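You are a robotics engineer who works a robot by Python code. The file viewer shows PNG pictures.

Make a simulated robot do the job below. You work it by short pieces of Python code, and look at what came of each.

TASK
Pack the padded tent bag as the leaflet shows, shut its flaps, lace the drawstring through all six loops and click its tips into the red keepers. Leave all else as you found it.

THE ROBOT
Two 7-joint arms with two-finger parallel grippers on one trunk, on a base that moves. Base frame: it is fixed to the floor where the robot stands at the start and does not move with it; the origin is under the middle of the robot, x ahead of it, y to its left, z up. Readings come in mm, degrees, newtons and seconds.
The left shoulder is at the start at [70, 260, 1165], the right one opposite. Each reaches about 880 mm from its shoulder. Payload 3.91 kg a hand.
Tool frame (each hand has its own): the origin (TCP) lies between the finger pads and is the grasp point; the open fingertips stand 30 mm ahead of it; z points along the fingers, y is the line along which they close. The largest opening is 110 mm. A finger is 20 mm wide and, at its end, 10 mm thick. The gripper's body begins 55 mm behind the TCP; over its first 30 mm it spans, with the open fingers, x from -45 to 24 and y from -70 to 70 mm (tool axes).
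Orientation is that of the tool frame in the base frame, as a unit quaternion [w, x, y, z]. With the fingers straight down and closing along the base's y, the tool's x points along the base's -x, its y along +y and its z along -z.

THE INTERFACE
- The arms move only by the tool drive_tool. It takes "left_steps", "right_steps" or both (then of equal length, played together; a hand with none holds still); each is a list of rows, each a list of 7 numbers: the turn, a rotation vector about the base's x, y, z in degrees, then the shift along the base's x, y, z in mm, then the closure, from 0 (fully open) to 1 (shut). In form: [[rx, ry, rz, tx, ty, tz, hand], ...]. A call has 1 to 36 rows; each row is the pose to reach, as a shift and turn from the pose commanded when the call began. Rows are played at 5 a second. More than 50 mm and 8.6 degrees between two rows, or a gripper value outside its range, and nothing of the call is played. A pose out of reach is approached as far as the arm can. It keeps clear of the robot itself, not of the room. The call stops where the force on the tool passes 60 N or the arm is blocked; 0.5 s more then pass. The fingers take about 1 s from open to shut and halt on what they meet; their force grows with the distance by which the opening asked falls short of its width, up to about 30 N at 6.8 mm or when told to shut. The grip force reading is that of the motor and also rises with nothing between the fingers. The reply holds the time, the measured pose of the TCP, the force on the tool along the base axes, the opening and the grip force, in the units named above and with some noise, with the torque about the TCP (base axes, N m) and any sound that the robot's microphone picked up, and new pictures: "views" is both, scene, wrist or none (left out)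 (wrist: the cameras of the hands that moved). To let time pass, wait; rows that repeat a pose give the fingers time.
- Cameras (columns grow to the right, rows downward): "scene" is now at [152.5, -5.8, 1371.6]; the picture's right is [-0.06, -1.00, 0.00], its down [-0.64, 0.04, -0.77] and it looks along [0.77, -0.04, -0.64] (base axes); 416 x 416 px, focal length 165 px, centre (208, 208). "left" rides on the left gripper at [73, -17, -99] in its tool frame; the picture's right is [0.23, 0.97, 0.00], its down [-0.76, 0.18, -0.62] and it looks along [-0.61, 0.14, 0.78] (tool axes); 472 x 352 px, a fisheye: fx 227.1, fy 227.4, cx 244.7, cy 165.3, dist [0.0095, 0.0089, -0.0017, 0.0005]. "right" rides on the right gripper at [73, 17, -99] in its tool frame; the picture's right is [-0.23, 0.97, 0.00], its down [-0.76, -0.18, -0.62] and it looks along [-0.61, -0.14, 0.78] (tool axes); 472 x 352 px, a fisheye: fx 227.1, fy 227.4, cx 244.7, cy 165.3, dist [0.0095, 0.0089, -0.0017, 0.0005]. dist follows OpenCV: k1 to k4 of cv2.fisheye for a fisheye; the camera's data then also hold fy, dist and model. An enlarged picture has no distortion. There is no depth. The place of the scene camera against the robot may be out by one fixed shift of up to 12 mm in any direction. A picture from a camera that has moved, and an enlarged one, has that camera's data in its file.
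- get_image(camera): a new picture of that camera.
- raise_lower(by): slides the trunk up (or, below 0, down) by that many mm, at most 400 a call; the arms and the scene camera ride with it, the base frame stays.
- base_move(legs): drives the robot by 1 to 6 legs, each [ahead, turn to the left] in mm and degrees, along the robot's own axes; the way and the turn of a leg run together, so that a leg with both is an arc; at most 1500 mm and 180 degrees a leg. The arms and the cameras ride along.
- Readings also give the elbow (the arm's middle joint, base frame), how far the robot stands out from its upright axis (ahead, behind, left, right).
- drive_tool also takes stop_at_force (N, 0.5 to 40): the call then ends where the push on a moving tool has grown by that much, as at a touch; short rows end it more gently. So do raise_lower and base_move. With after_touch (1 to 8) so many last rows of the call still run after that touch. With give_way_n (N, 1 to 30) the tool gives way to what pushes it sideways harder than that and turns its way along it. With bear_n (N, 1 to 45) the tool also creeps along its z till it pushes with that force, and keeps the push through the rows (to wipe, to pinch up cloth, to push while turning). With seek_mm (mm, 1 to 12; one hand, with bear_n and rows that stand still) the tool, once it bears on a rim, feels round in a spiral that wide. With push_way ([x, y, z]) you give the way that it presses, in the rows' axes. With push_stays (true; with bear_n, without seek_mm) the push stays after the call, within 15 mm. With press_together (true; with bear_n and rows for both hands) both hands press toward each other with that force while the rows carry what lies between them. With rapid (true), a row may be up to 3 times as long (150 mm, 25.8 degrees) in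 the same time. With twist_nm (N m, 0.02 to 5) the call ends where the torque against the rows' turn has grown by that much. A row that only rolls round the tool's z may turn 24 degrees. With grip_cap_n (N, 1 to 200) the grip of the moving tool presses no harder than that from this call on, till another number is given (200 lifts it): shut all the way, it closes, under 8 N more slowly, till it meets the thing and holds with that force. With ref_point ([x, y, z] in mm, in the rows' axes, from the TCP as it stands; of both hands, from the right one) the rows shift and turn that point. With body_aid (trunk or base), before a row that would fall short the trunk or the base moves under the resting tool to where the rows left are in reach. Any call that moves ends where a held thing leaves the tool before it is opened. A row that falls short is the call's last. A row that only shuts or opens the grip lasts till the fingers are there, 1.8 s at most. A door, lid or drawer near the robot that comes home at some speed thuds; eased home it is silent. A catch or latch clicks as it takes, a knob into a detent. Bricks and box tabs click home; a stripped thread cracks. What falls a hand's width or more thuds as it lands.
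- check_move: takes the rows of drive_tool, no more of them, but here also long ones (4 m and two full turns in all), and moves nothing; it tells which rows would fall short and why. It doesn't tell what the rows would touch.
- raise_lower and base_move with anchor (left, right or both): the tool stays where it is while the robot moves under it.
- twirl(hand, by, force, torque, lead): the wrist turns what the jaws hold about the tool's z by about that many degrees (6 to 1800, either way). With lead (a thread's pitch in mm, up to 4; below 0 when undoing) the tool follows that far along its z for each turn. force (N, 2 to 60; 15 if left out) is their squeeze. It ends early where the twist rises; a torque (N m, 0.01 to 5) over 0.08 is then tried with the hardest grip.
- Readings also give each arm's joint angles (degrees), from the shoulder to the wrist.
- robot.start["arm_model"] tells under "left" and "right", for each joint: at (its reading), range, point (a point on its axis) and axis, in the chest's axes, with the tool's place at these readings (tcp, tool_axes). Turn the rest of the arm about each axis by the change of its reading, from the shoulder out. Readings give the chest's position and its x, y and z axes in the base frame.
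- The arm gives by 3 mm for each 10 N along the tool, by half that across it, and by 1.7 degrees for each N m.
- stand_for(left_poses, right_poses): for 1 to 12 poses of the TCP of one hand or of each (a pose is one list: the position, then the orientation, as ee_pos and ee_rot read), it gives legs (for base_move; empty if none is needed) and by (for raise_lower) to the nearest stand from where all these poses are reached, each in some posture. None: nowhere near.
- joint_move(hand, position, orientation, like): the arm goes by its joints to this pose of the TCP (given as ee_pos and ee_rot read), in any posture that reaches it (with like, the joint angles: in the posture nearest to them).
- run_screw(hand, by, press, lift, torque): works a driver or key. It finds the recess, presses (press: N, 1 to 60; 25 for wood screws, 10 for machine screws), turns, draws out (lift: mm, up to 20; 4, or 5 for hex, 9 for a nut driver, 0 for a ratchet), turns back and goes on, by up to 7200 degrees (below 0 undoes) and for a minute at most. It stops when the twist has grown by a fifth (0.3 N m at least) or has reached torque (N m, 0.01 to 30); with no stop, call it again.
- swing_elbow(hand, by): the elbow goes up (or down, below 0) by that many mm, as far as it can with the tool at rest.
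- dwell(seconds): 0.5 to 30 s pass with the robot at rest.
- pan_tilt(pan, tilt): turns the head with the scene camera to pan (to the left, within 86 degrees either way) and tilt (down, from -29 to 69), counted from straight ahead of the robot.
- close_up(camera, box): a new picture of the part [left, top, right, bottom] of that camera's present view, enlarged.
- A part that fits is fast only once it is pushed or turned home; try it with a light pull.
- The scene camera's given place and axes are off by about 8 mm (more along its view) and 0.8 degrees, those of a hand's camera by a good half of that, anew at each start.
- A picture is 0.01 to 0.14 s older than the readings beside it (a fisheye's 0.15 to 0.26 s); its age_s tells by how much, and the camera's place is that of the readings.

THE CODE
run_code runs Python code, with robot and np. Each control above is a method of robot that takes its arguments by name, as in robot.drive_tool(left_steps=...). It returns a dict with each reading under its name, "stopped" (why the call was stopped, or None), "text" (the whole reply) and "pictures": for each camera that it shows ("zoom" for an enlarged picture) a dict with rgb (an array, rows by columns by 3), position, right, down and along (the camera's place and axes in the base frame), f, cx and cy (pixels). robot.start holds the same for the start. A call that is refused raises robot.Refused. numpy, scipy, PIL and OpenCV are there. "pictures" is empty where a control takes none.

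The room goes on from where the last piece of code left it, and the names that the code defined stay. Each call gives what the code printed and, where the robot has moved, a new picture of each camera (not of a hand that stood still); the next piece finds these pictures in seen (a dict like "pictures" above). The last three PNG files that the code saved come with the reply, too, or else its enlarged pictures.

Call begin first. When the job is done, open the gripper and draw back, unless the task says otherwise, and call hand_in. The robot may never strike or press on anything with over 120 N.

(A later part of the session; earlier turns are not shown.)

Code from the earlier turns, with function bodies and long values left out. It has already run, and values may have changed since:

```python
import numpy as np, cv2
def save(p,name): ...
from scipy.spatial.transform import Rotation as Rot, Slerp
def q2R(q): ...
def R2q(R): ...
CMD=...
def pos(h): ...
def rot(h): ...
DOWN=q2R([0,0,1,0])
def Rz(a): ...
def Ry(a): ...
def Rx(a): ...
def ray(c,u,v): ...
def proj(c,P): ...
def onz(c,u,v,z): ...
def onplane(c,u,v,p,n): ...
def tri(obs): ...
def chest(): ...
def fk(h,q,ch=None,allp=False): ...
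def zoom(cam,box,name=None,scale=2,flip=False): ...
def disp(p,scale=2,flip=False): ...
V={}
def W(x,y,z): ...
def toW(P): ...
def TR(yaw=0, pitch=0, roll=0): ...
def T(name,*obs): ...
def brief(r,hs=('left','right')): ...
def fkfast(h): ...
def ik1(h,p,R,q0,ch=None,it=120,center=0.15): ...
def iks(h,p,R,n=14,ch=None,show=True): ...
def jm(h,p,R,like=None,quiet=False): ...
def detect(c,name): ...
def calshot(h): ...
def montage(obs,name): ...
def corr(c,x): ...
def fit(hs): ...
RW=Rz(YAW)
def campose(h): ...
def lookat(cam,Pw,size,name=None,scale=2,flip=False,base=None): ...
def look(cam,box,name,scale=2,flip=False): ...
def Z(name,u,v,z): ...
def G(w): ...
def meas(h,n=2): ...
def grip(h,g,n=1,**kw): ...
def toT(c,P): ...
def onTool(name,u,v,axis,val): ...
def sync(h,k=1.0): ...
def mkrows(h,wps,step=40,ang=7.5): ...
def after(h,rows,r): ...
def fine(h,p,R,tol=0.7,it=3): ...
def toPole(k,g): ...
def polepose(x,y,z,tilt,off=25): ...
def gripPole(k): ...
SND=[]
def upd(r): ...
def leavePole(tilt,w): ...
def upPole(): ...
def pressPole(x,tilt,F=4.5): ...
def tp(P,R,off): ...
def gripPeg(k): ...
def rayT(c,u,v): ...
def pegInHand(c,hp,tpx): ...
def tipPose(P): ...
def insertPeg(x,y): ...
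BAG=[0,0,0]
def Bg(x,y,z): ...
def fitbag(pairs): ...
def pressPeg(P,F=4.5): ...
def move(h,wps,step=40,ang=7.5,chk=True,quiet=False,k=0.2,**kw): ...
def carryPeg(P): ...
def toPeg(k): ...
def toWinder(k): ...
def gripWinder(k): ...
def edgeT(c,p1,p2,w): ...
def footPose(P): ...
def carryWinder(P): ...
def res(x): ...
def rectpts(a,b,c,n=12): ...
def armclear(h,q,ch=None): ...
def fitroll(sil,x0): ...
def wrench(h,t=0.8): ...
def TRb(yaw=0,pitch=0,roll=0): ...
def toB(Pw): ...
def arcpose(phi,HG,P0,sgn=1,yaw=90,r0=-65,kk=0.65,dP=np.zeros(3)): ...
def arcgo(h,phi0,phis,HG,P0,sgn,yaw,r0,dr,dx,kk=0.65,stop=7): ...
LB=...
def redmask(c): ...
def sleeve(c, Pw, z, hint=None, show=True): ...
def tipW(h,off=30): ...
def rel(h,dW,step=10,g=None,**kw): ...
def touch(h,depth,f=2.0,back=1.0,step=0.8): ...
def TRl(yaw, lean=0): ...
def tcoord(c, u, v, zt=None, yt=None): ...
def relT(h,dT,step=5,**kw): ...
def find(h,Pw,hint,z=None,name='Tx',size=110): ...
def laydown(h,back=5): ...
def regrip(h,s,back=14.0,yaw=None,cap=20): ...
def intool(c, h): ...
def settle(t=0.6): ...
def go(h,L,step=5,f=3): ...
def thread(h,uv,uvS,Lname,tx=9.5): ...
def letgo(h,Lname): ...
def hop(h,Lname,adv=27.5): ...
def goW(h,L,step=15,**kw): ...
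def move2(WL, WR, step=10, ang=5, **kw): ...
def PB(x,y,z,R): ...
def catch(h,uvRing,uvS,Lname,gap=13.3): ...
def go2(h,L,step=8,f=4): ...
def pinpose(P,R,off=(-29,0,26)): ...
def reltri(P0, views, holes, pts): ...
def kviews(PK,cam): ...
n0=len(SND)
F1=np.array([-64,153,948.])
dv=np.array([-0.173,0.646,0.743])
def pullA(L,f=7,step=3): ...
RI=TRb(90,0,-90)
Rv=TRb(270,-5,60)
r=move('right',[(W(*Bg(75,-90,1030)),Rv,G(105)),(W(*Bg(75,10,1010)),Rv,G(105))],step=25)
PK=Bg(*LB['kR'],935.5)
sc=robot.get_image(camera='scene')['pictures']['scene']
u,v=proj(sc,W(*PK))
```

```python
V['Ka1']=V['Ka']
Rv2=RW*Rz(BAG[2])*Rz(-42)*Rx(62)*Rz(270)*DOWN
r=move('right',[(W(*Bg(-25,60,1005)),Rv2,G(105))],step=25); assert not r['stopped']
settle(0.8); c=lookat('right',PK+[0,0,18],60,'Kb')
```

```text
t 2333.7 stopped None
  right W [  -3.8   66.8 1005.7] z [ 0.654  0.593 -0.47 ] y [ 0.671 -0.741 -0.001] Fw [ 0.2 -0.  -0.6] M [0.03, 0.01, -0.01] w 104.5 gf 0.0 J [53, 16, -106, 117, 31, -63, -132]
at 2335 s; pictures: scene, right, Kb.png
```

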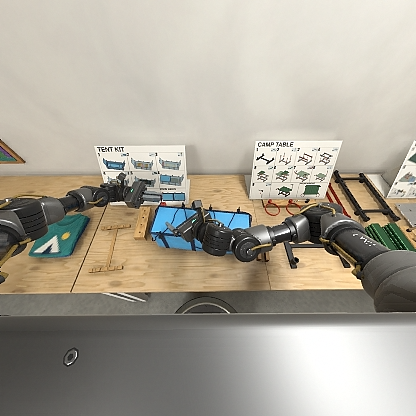

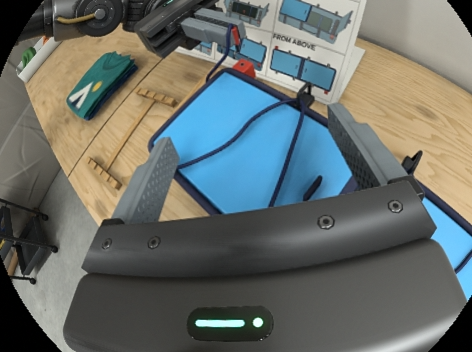

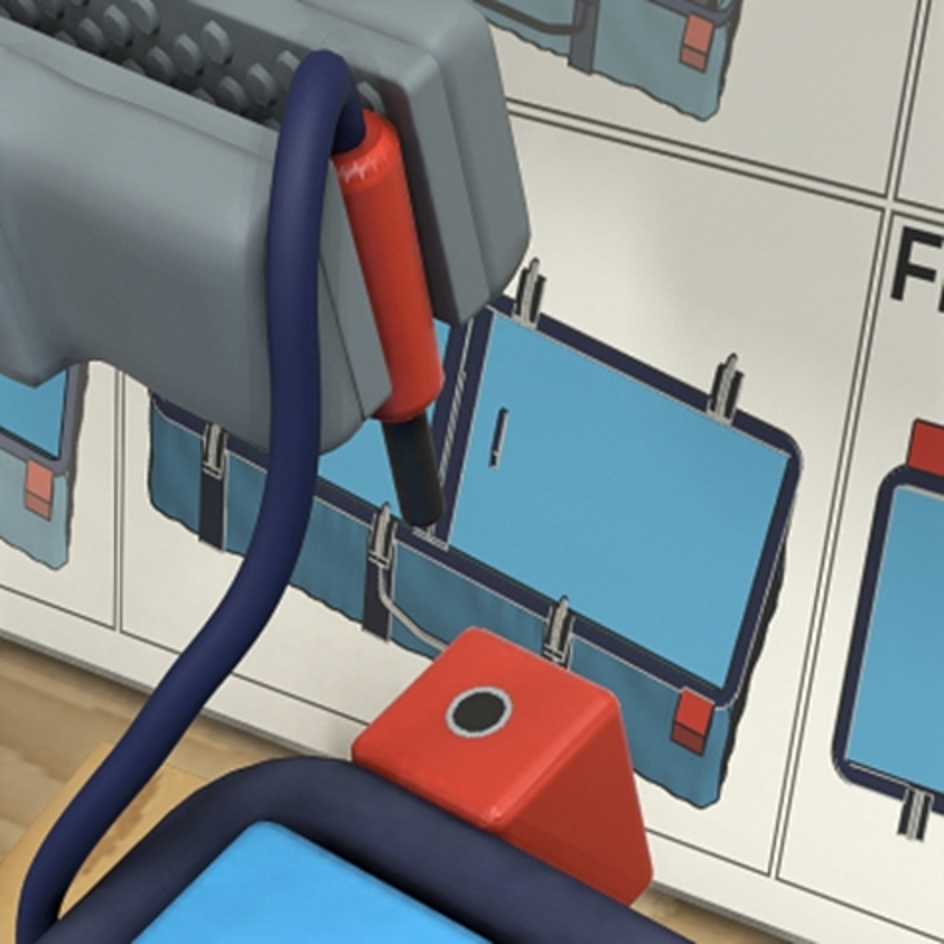

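```python
H=[(478,706),(479,712)]
pe,e1=reltri(PK,['Ka1','Kb'],H,[(444,508),(421,509)]); sr,e2=reltri(PK,['Ka1','Kb'],H,[(369,163),(356,141)])
print('pin end',np.round(pe,1),e1,'sleeve rear',np.round(sr,1),e2,'axis',np.round((sr-pe)/np.linalg.norm(sr-pe),3),np.linalg.norm(sr-pe))
r=rel('left',[-pe[0],-pe[1],-(pe[2]-6)],step=2,stop_at_force=3); assert not r['stopped']
settle(0.8); lookat('right',PK+[0,0,10],50,'Kb')
sc=robot.get_image(camera='scene')['pictures']['scene']; u,v=proj(sc,W(*PK)); look('scene',[u-16,v-18,u+16,v+14],'Ks')
r=move('right',[(W(*Bg(75,10,1010)),Rv,G(105))],step=25); assert not r['stopped']
settle(0.8); lookat('right',PK+[0,0,10],50,'Ka')
```

```text
pin end [ 0.7  1.5 20.2] [-0.  -0.1  0.   0.1] sleeve rear [ 0.4 -1.8 52.7] [ 0.   0.2 -0.1 -0.2] axis [-0.011 -0.101  0.995] 32.72822115566415
t 2336.6 stopped None
  left W [112.9 199.3 967.2] z [-0.105 -0.994 -0.004] y [-0.994  0.105 -0.   ] Fw [ 0.1 -0.5 -0.7] M [0.0, -0.04, -0.04] w 6.8 gf 29.6 J [56, 35, -95, 51, -1, 79, -128]
t 2339.4 stopped None
  right W [  90.6    8.  1008.6] z [ 0.004  0.867 -0.499] y [ 0.999 -0.028 -0.041] Fw [-0.1 -0.9 -0.5] M [-0.05, 0.02, 0.0] w 104.5 gf 0.1 J [74, 26, -102, 89, -17, 15, -114]
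at 2340 s; pictures: scene, right, left, Kb.png, Ks.png, Ka.png
```

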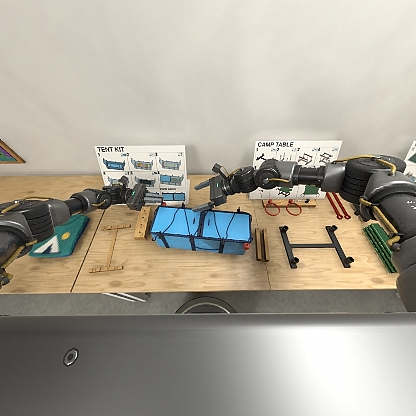

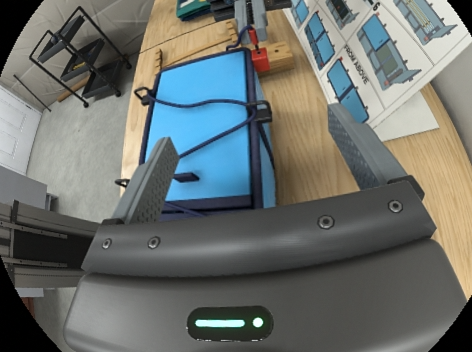

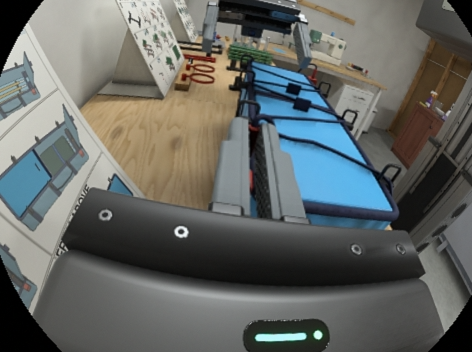

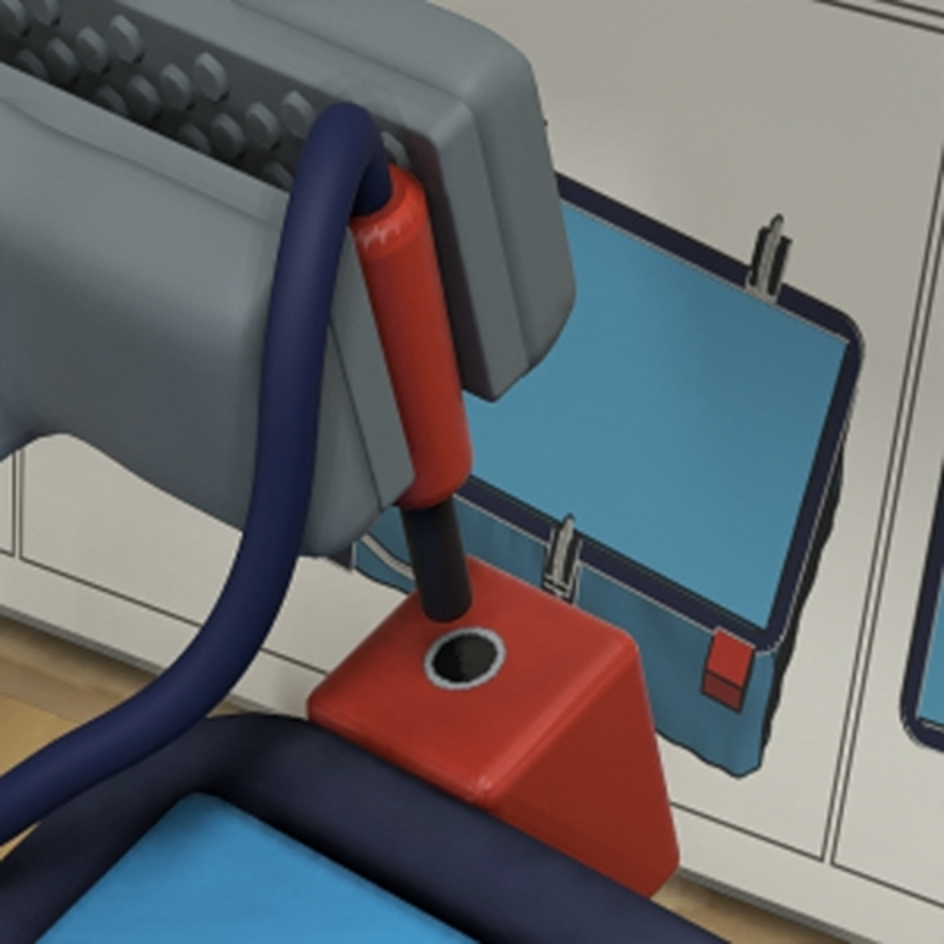

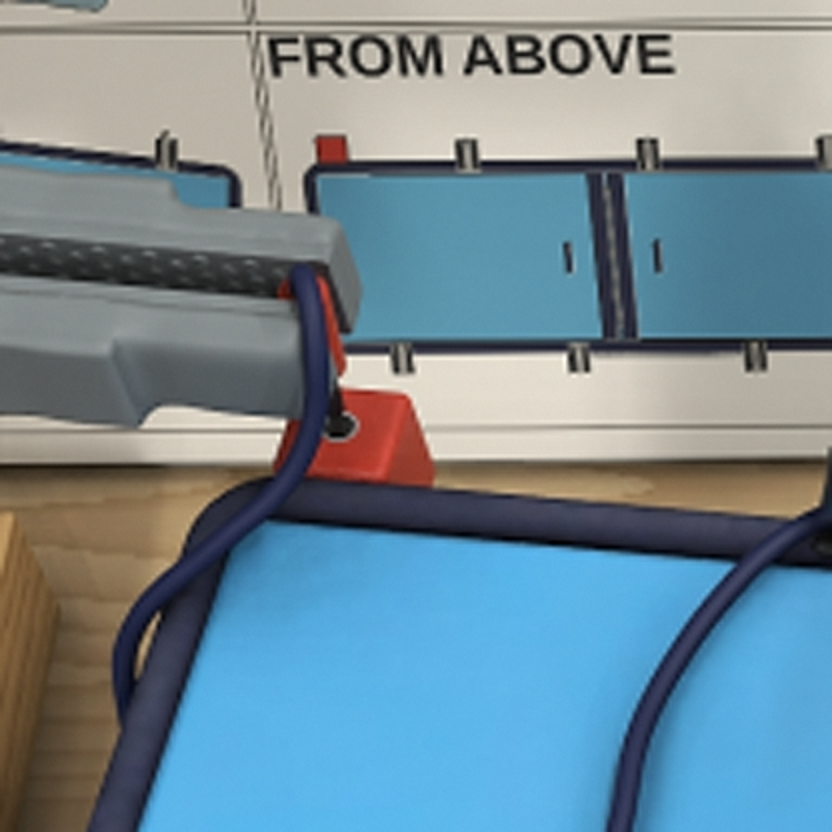

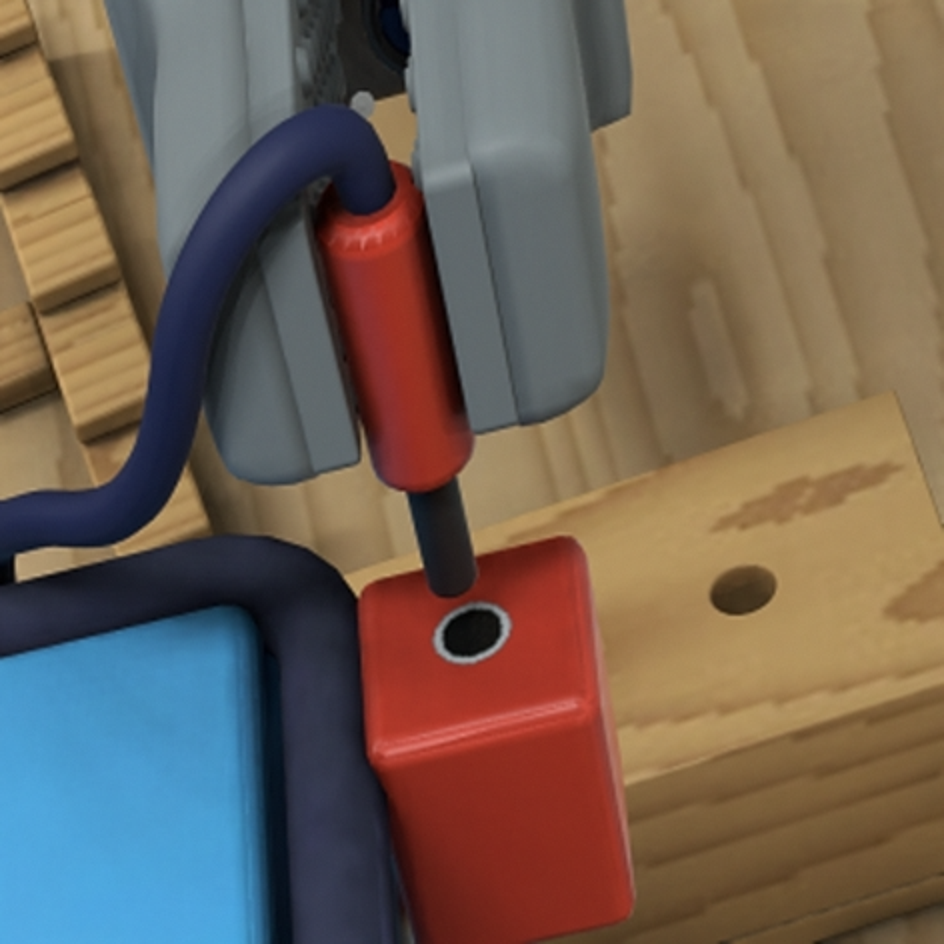

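```python
H=[(472,633),(465,659)]
pe,e1=reltri(PK,['Ka','Kb'],H,[(452,578),(447,603)]); sr,e2=reltri(PK,['Ka','Kb'],H,[(368,202),(378,202)])
ax=(sr-pe)/np.linalg.norm(sr-pe); print(np.round(pe,1),e1,np.round(ax,3))
rv=np.cross(ax,[0,0,1.]); dR=Rot.from_rotvec(RW.apply(rv*0.9))
Pp=CMD['left']['p']+CMD['left']['R'].apply([-26,0,24])
r=move('left',[(Pp+dR.apply(CMD['left']['p']-Pp)+RW.apply([-pe[0],-pe[1],0]),dR*CMD['left']['R'],None)],ang=1.5,stop_at_force=3,k=0); assert not r['stopped']
print(armclear('left',r['left_joint angles']))
settle(0.8); lookat('right',PK+[0,0,10],50,'Ka')
r=move('right',[(W(*Bg(-25,60,1005)),Rv2,G(105))],step=25); assert not r['stopped']
settle(0.8); lookat('right',PK+[0,0,10],50,'Kb')
```

```text
[-0.6 -0.3  5.6] [-0. -0.  0.  0.] [-0.005 -0.094  0.996]
t 2341.6 stopped None
  left W [113.4 201.  963. ] z [-0.099 -0.992  0.082] y [-0.995  0.099 -0.008] Fw [ 0.9  0.6 -0.4] M [0.02, 0.01, -0.05] w 6.8 gf 30.4 J [53, 32, -90, 45, 0, 85, -127]
{'leafL': 59, 'leafR': 567, 'bag': 100}
t 2344.2 stopped None
  right W [  -4.5   67.3 1005. ] z [ 0.658  0.588 -0.47 ] y [ 0.667 -0.745  0.001] Fw [-0.2  0.5 -0.1] M [0.02, -0.03, 0.01] w 104.5 gf 0.1 J [51, 16, -103, 117, 30, -63, -134]
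at 2345 s; pictures: scene, right, left, Ka.png, Kb.png
```

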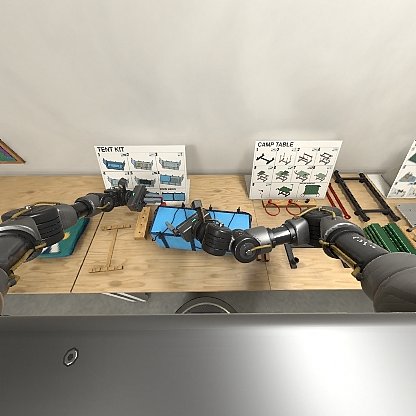

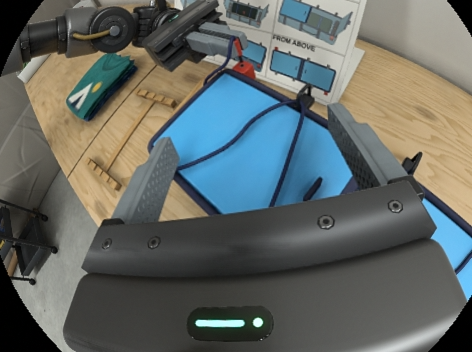

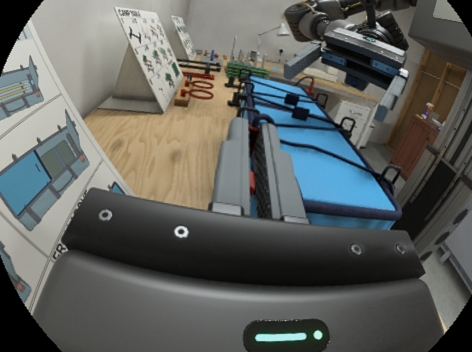

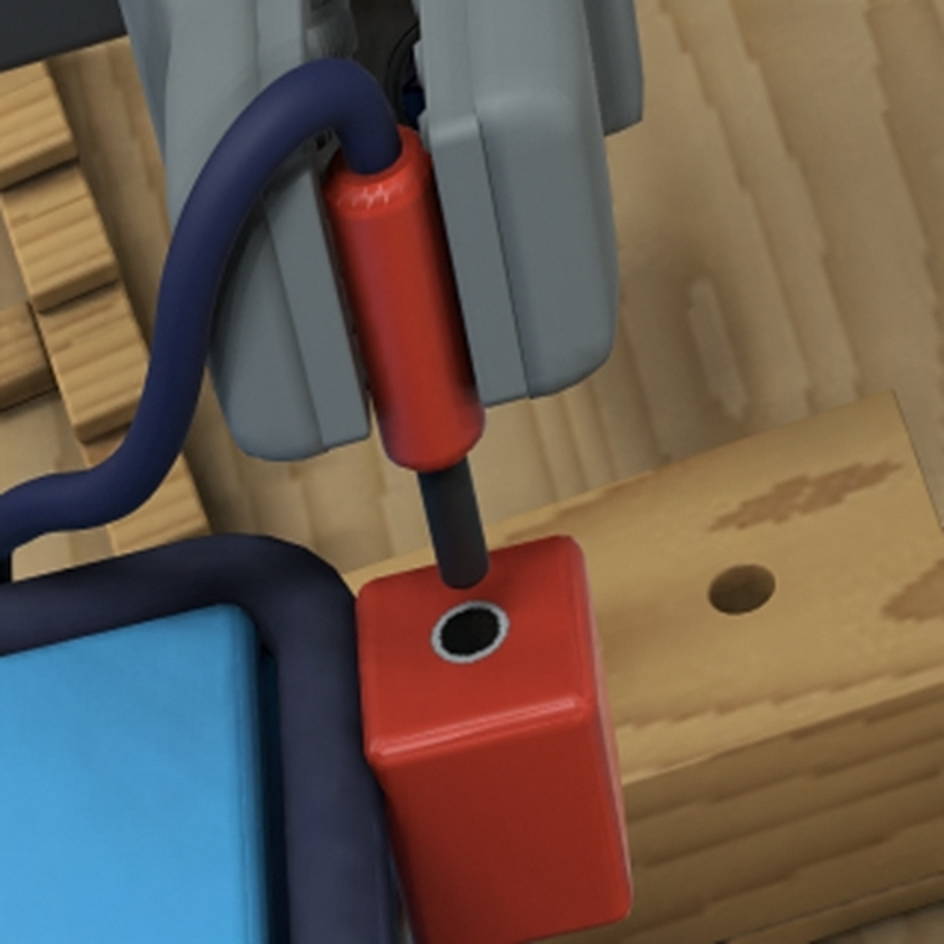

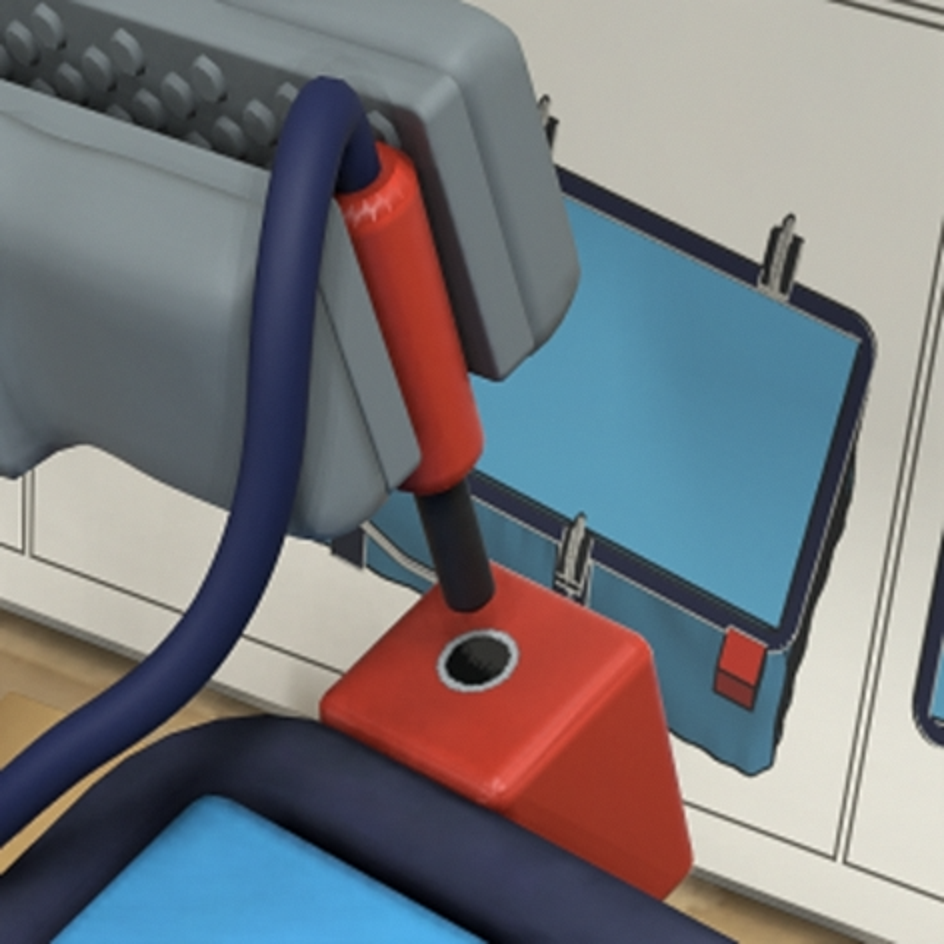

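```python
pe,e=reltri(PK,['Ka','Kb'],[(470,632),(478,660)],[(463,568),(468,593)])
print(pe,e)
print(SND[n0:])
lookat('right',PK,40,'Kb2')
lookat('left',PK,60,'Kl2')
```

```text
[ 0.48983099 -0.19336422  5.7783169 ] [ 0.   0.1 -0.1 -0.1]
[(2200.3, 'heard: snap')]
at 2345 s; pictures: Kb2.png, Kl2.png
```

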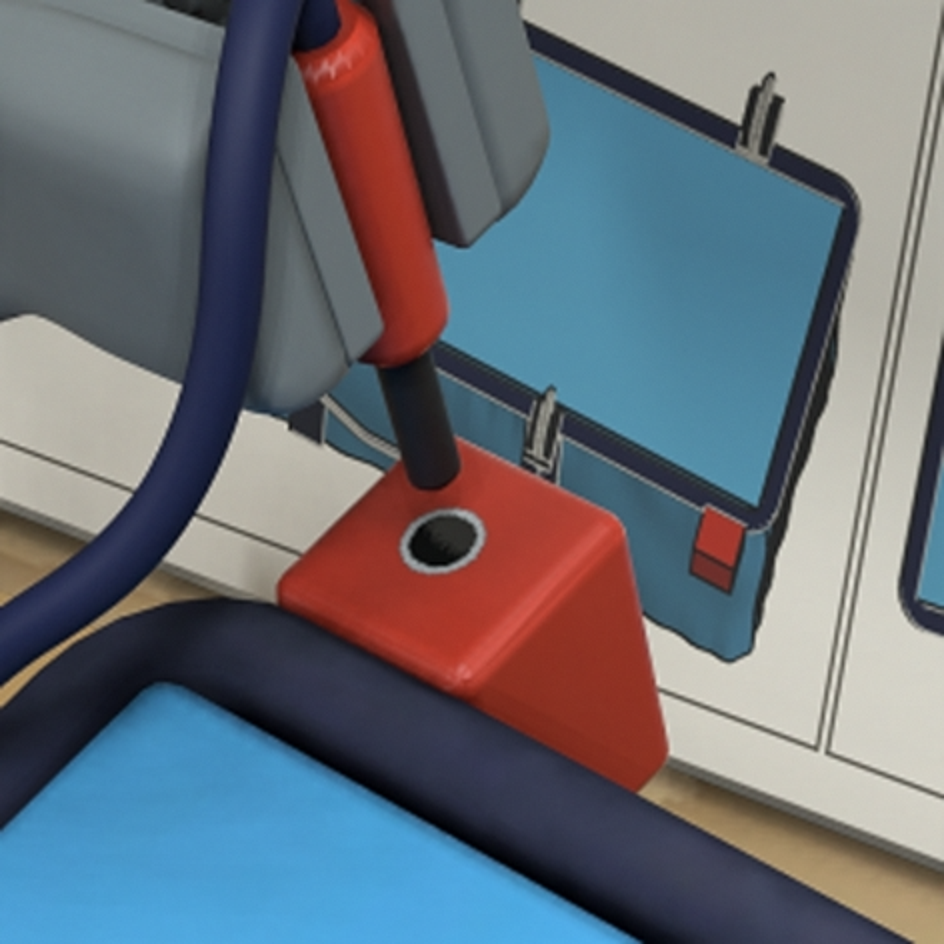

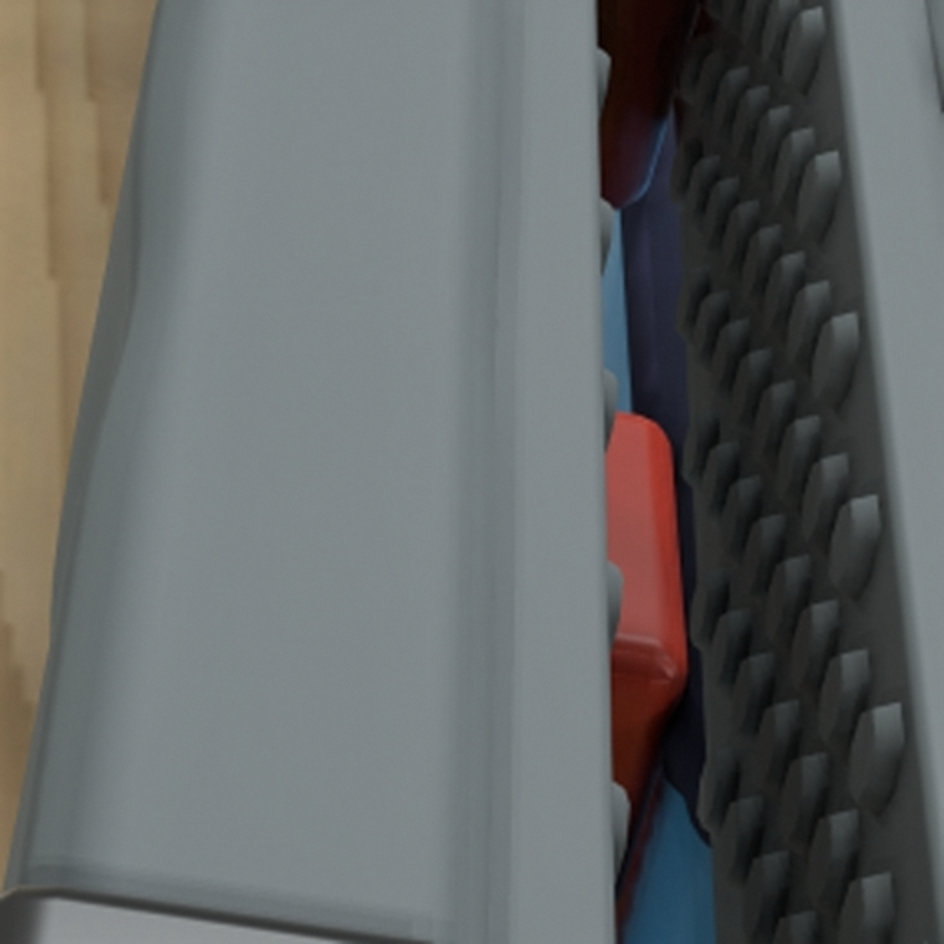

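```python
n1=len(SND)
print(wrench('left'))
r=rel('left',[-pe[0],-pe[1],-3],step=1,stop_at_force=4); print(r['stopped'])
print(wrench('left'))
lookat('right',PK,40,'Kb3')
```

```text
(array([-0.4,  0.1, -0.5]), array([ 0.01,  0.01, -0.02]))
t 2347.1 stopped None
  left W [113.3 201.9 963. ] z [-0.099 -0.991  0.084] y [-0.995  0.099 -0.01 ] Fw [0.3 0.4 0. ] M [-0.01, 0.0, -0.02] w 6.8 gf 29.9 J [52, 32, -90, 44, 0, 85, -127]
None
(array([ 0.1,  0.5, -0.1]), array([ 0.02,  0.01, -0.01]))
at 2348 s; pictures: scene, Kb3.png
```

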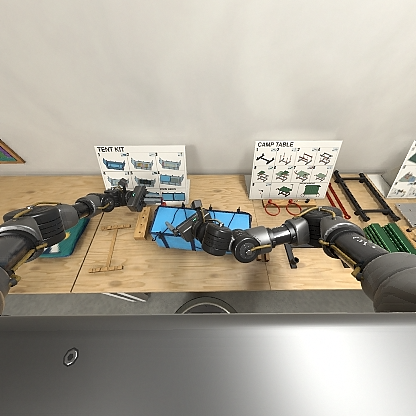

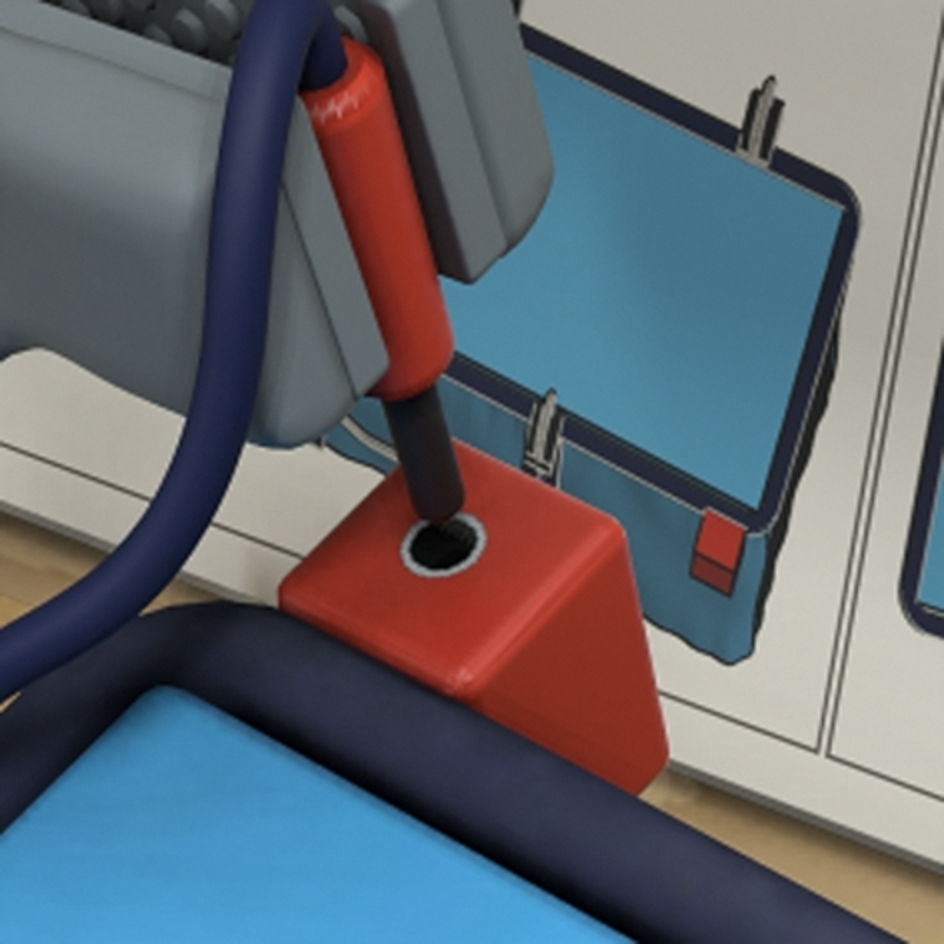

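```python
r=rel('left',[0,0,-8],step=0.8,stop_at_force=6); print(r['stopped'])
print(wrench('left'),SND[n1:])
lookat('right',PK,40,'Kb4')
```

```text
t 2350.3 stopped None
  left W [112.7 201.4 954.8] z [-0.098 -0.992  0.085] y [-0.995  0.098 -0.009] Fw [-1.  -0.3  2.1] M [-0.01, -0.02, -0.01] w 6.8 gf 30.1 J [52, 31, -90, 42, 1, 87, -128]
None
(array([-0.4, -0.4,  1.3]), array([-0.04,  0.04,  0.  ])) []
at 2351 s; pictures: scene, left, Kb4.png
```

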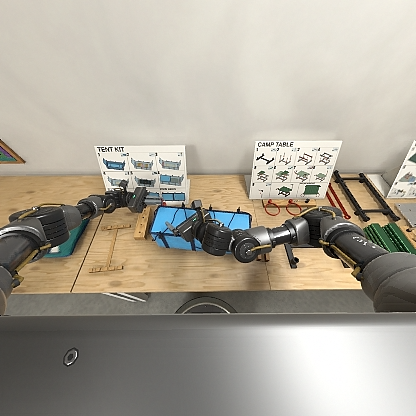

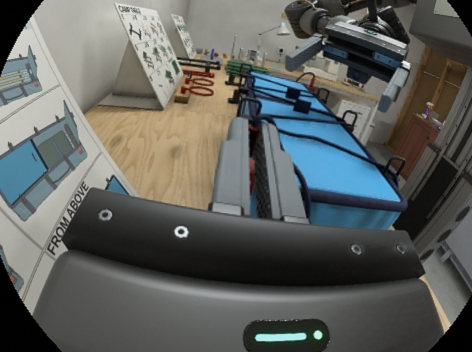

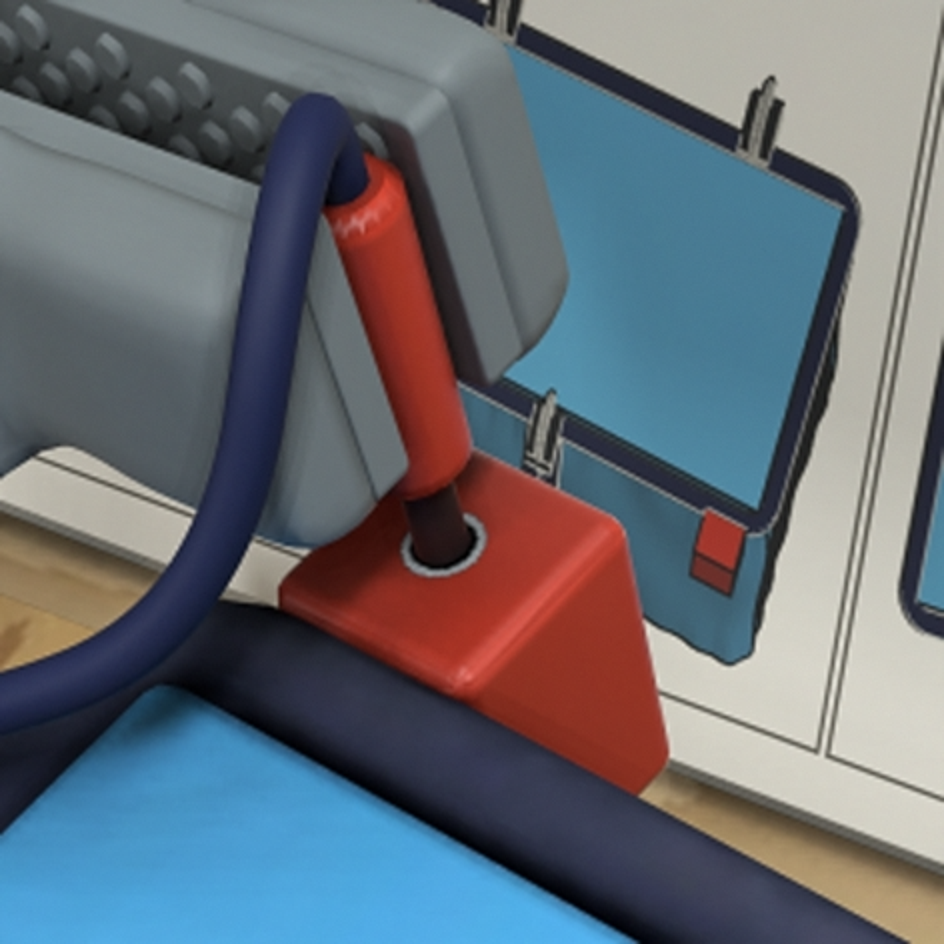

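```python
for i in range(5):
    r=rel('left',[0,0,-1.3],step=0.65,stop_at_force=12)
    F,M=wrench('left',0.6); print(i,F,M,SND[n1:])
    if any('snap' in s[1] or 'click' in s[1] for s in SND[n1:]) or r['stopped'] or F[2]>13: break
lookat('right',PK,40,'Kb5')
```

```text
t 2351.6 stopped None
  left W [112.9 201.8 954.2] z [-0.099 -0.991  0.084] y [-0.995  0.099 -0.01 ] Fw [-0.6 -0.7  2.2] M [-0.03, -0.02, -0.03] w 6.8 gf 29.9 J [52, 31, -90, 42, 1, 87, -128]
0 [ 0.5 -1.1  3. ] [-0.07  0.02  0.  ] []
t 2352.8 stopped None
  left W [112.4 201.8 952.3] z [-0.099 -0.991  0.088] y [-0.995  0.099 -0.01 ] Fw [1.1 0.1 4.3] M [-0.12, 0.02, 0.01] w 6.8 gf 30.4 J [52, 30, -90, 41, 1, 87, -128]
1 [1.1 1.1 4.1] [-0.1   0.02  0.  ] []
t 2354.0 stopped None
  left W [112.4 201.9 951.8] z [-0.096 -0.992  0.085] y [-0.995  0.096 -0.011] Fw [0.3 1.4 5.6] M [-0.13, -0.06, -0.01] w 6.8 gf 30.5 J [52, 30, -90, 41, 1, 88, -128]
2 [-0.3  0.9  4.8] [-0.1   0.   -0.01] []
t 2355.2 stopped None
  left W [112.  200.5 951.2] z [-0.101 -0.991  0.086] y [-0.995  0.101 -0.01 ] Fw [-0.9  0.8  7.2] M [-0.14, 0.02, -0.03] w 6.8 gf 30.0 J [52, 30, -90, 40, 1, 88, -128]
3 [-0.1  1.1  6.9] [-0.14 -0.   -0.02] []
t 2356.5 stopped None
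  left W [112.  202.8 951.5] z [-0.105 -0.99   0.09 ] y [-0.994  0.105 -0.01 ] Fw [-2.3  1.5  9.2] M [-0.18, 0.03, -0.08] w 6.8 gf 30.2 J [52, 30, -90, 39, 1, 88, -128]
4 [-1.9  2.2  8.8] [-0.17  0.03 -0.03] []
at 2357 s; pictures: scene, left, Kb5.png
```

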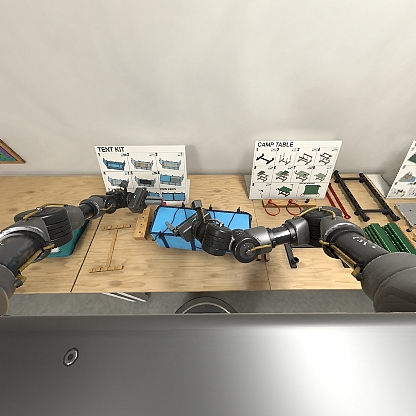

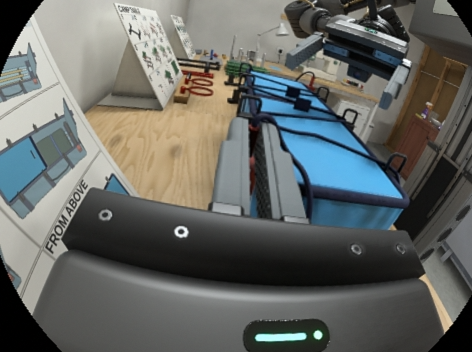

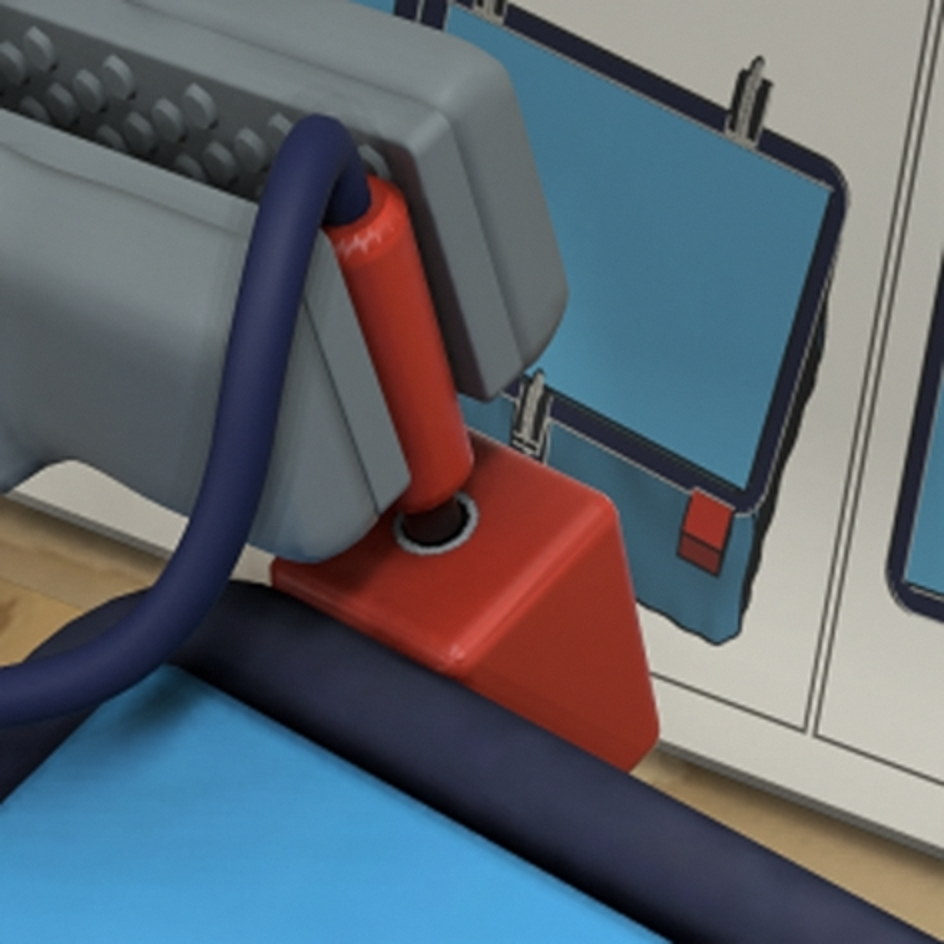

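```python
for i in range(4):
    d=[-0.3,0.4,-1.2] if i==0 else [0,0,-1.2]
    r=rel('left',d,step=0.65,stop_at_force=12)
    F,M=wrench('left',0.6); print(i,F,M,SND[n1:])
    if any('snap' in s[1] or 'click' in s[1] for s in SND[n1:]) or r['stopped'] or F[2]>15: break
lookat('right',PK,40,'Kb6')
```

```text
>> 2358.0 heard: snap
t 2358.0 stopped None
  left W [112.4 202.1 948.4] z [-0.102 -0.991  0.087] y [-0.995  0.102 -0.011] Fw [-0.2 -1.   5.4] M [-0.19, 0.02, -0.02] w 6.8 gf 29.9 J [51, 29, -90, 39, 1, 89, -128]
  !! heard: snap
0 [ 0.5 -0.2  5.7] [-0.17  0.03  0.  ] [(2358.0, 'heard: snap')]
at 2359 s; pictures: scene, Kb6.png
```

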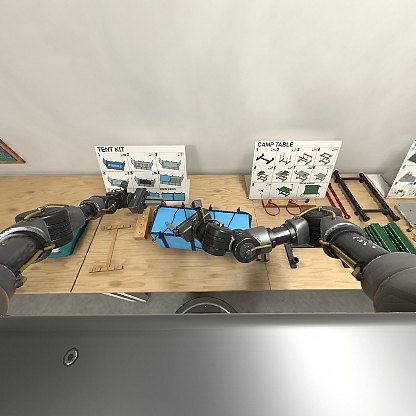

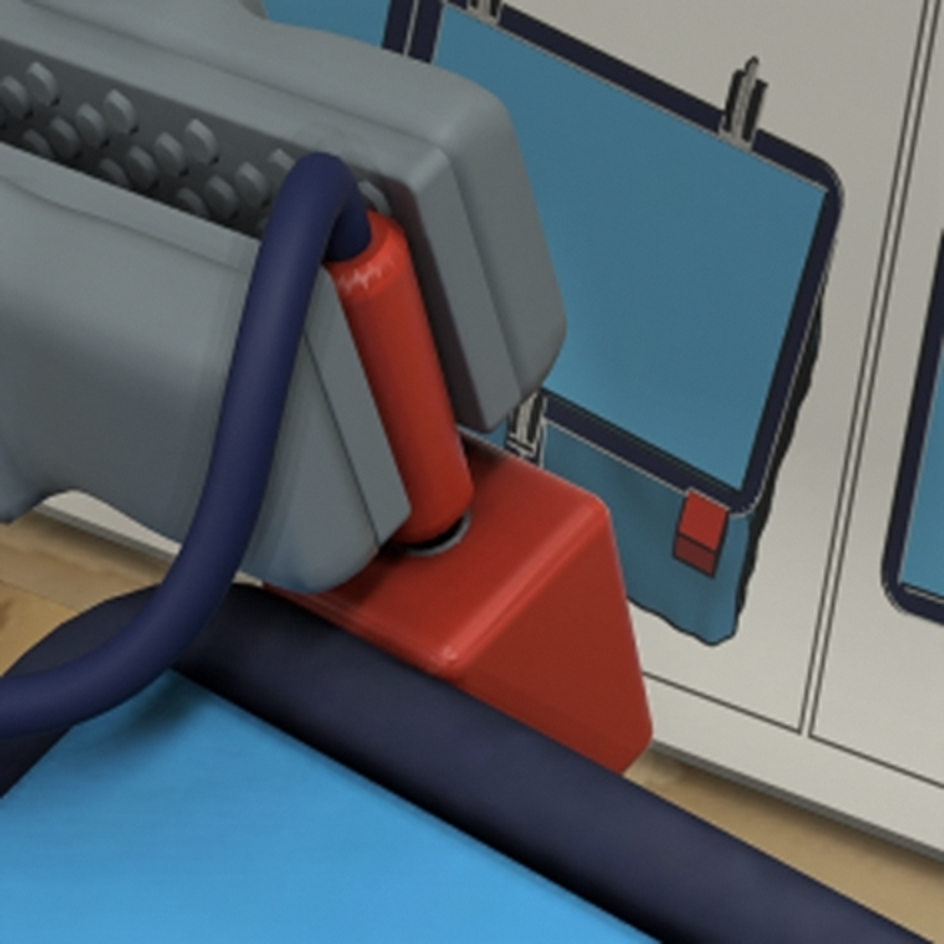

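```python
r=rel('left',[0,0,-1.0],step=0.5,stop_at_force=8); print(wrench('left',0.6))
up=0
for i in range(7):
    r=rel('left',[0,0,1.0],step=0.5,stop_at_force=8); up+=1
    F,M=wrench('left',0.6); print(i,F,M,SND[n1:])
    if F[2]<-1.8 or len(SND)>n1+1: break
lookat('right',PK,40,'Kb7')
print(up)
```

```text
t 2359.2 stopped None
  left W [112.8 201.8 949.3] z [-0.099 -0.991  0.09 ] y [-0.995  0.099 -0.012] Fw [0.2 0.9 5.7] M [-0.13, 0.0, 0.0] w 6.8 gf 30.5 J [51, 29, -90, 38, 1, 89, -128]
(array([0. , 0.8, 5. ]), array([-0.14, -0.01,  0.02]))
t 2360.6 stopped None
  left W [112.8 201.8 949. ] z [-0.099 -0.991  0.09 ] y [-0.995  0.099 -0.012] Fw [-0.1  0.3  5.8] M [-0.17, 0.02, -0.01] w 6.8 gf 30.4 J [51, 29, -90, 38, 1, 89, -128]
0 [-0.2  1.4  5.4] [-0.15 -0.01 -0.02] [(2358.0, 'heard: snap')]
t 2361.9 stopped None
  left W [112.8 201.7 949.1] z [-0.099 -0.992  0.082] y [-0.995  0.099 -0.008] Fw [-0.3  0.3  1.1] M [0.01, -0.01, 0.01] w 6.8 gf 30.4 J [51, 30, -90, 39, 1, 88, -128]
1 [ 0.2 -0.3  0.8] [-0.   -0.01  0.  ] [(2358.0, 'heard: snap')]
t 2363.2 stopped None
  left W [112.8 201.6 949.2] z [-0.101 -0.991  0.084] y [-0.995  0.101 -0.008] Fw [-0.6 -0.9 -2.2] M [0.02, 0.02, 0.01] w 6.8 gf 30.1 J [52, 30, -90, 40, 1, 88, -128]
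2 [-1.2 -0.8 -2.9] [0.06 0.03 0.01] [(2358.0, 'heard: snap')]
3
at 2364 s; pictures: scene, Kb7.png
```

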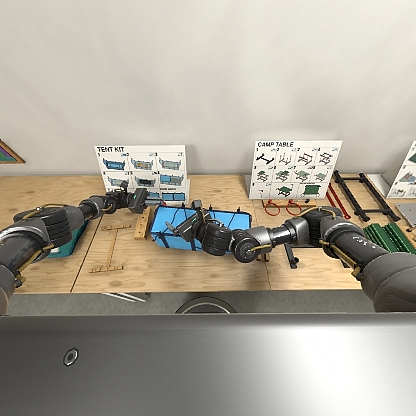

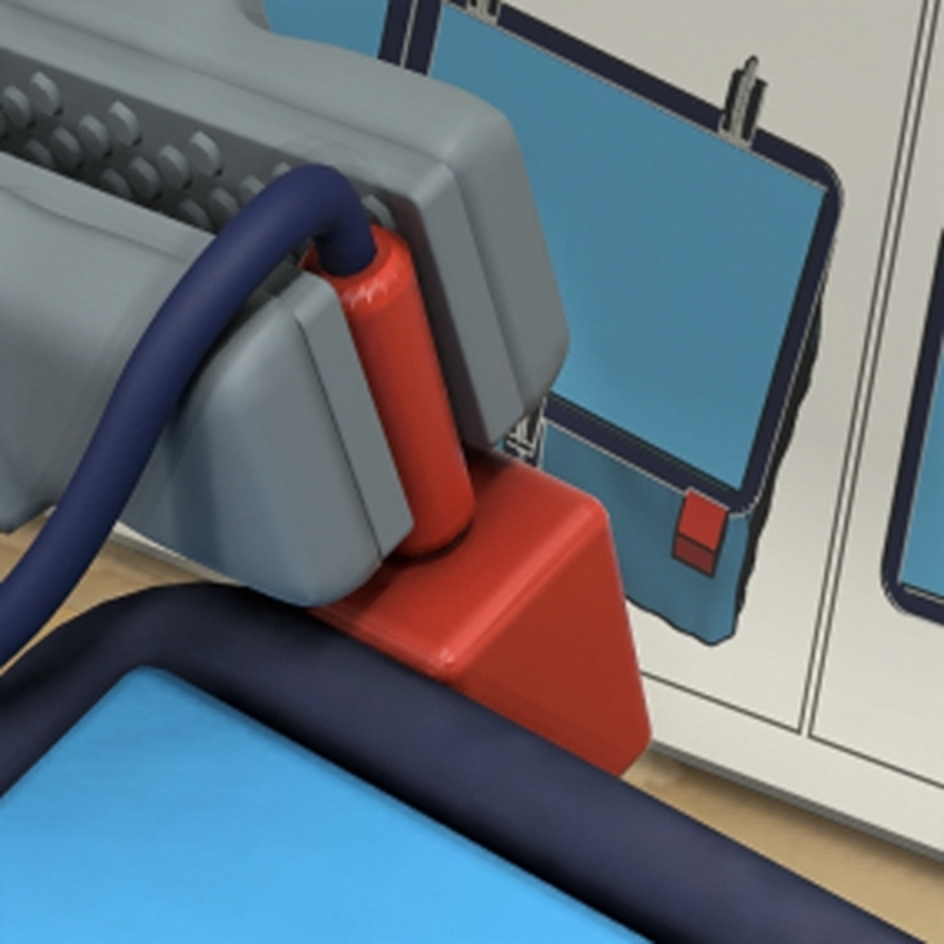

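```python
r=rel('left',[0,0,-1.3],step=0.65,stop_at_force=8); print(wrench('left',0.6))
for w in (6,9,12,14):
    grip('left',G(w),2)
print(wrench('left',0.6),SND[n1:])
lookat('right',PK+[0,10,5],100,'Kb8')
```

```text
t 2364.6 stopped None
  left W [112.9 201.7 949.1] z [-0.103 -0.991  0.084] y [-0.995  0.103 -0.01 ] Fw [-1.1  0.4  1.4] M [-0.08, 0.02, -0.03] w 6.8 gf 29.6 J [51, 29, -90, 39, 1, 88, -128]
(array([-0.3,  0.6,  3.1]), array([-0.08,  0.  , -0.01]))
t 2365.7 stopped None
  left W [112.9 201.8 949. ] z [-0.102 -0.991  0.087] y [-0.995  0.102 -0.011] Fw [-0.5 -0.5  2.1] M [-0.07, 0.0, -0.03] w 7.3 gf 5.4 J [51, 29, -90, 38, 1, 89, -128]
t 2366.6 stopped None
  left W [113.4 202.1 946.3] z [-0.101 -0.991  0.086] y [-0.995  0.101 -0.01 ] Fw [0.6 0.6 0.3] M [0.0, 0.02, 0.01] w 8.7 gf 0.0 J [51, 29, -90, 38, 1, 89, -128]
t 2367.4 stopped None
  left W [112.2 202.4 947. ] z [-0.097 -0.992  0.086] y [-0.995  0.097 -0.01 ] Fw [-0.1  0.5  0.1] M [0.0, -0.03, -0.03] w 12.0 gf 0.0 J [51, 29, -90, 39, 1, 89, -128]
t 2368.4 stopped None
  left W [112.9 201.  947.1] z [-0.101 -0.991  0.086] y [-0.995  0.101 -0.01 ] Fw [-0.1 -0.3 -1.4] M [-0.01, 0.02, 0.04] w 14.0 gf 0.1 J [51, 29, -90, 39, 1, 88, -128]
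(array([ 0.6,  0.3, -0.3]), array([ 0.04, -0.04,  0.  ])) [(2358.0, 'heard: snap')]
at 2369 s; pictures: scene, left, Kb8.png
```

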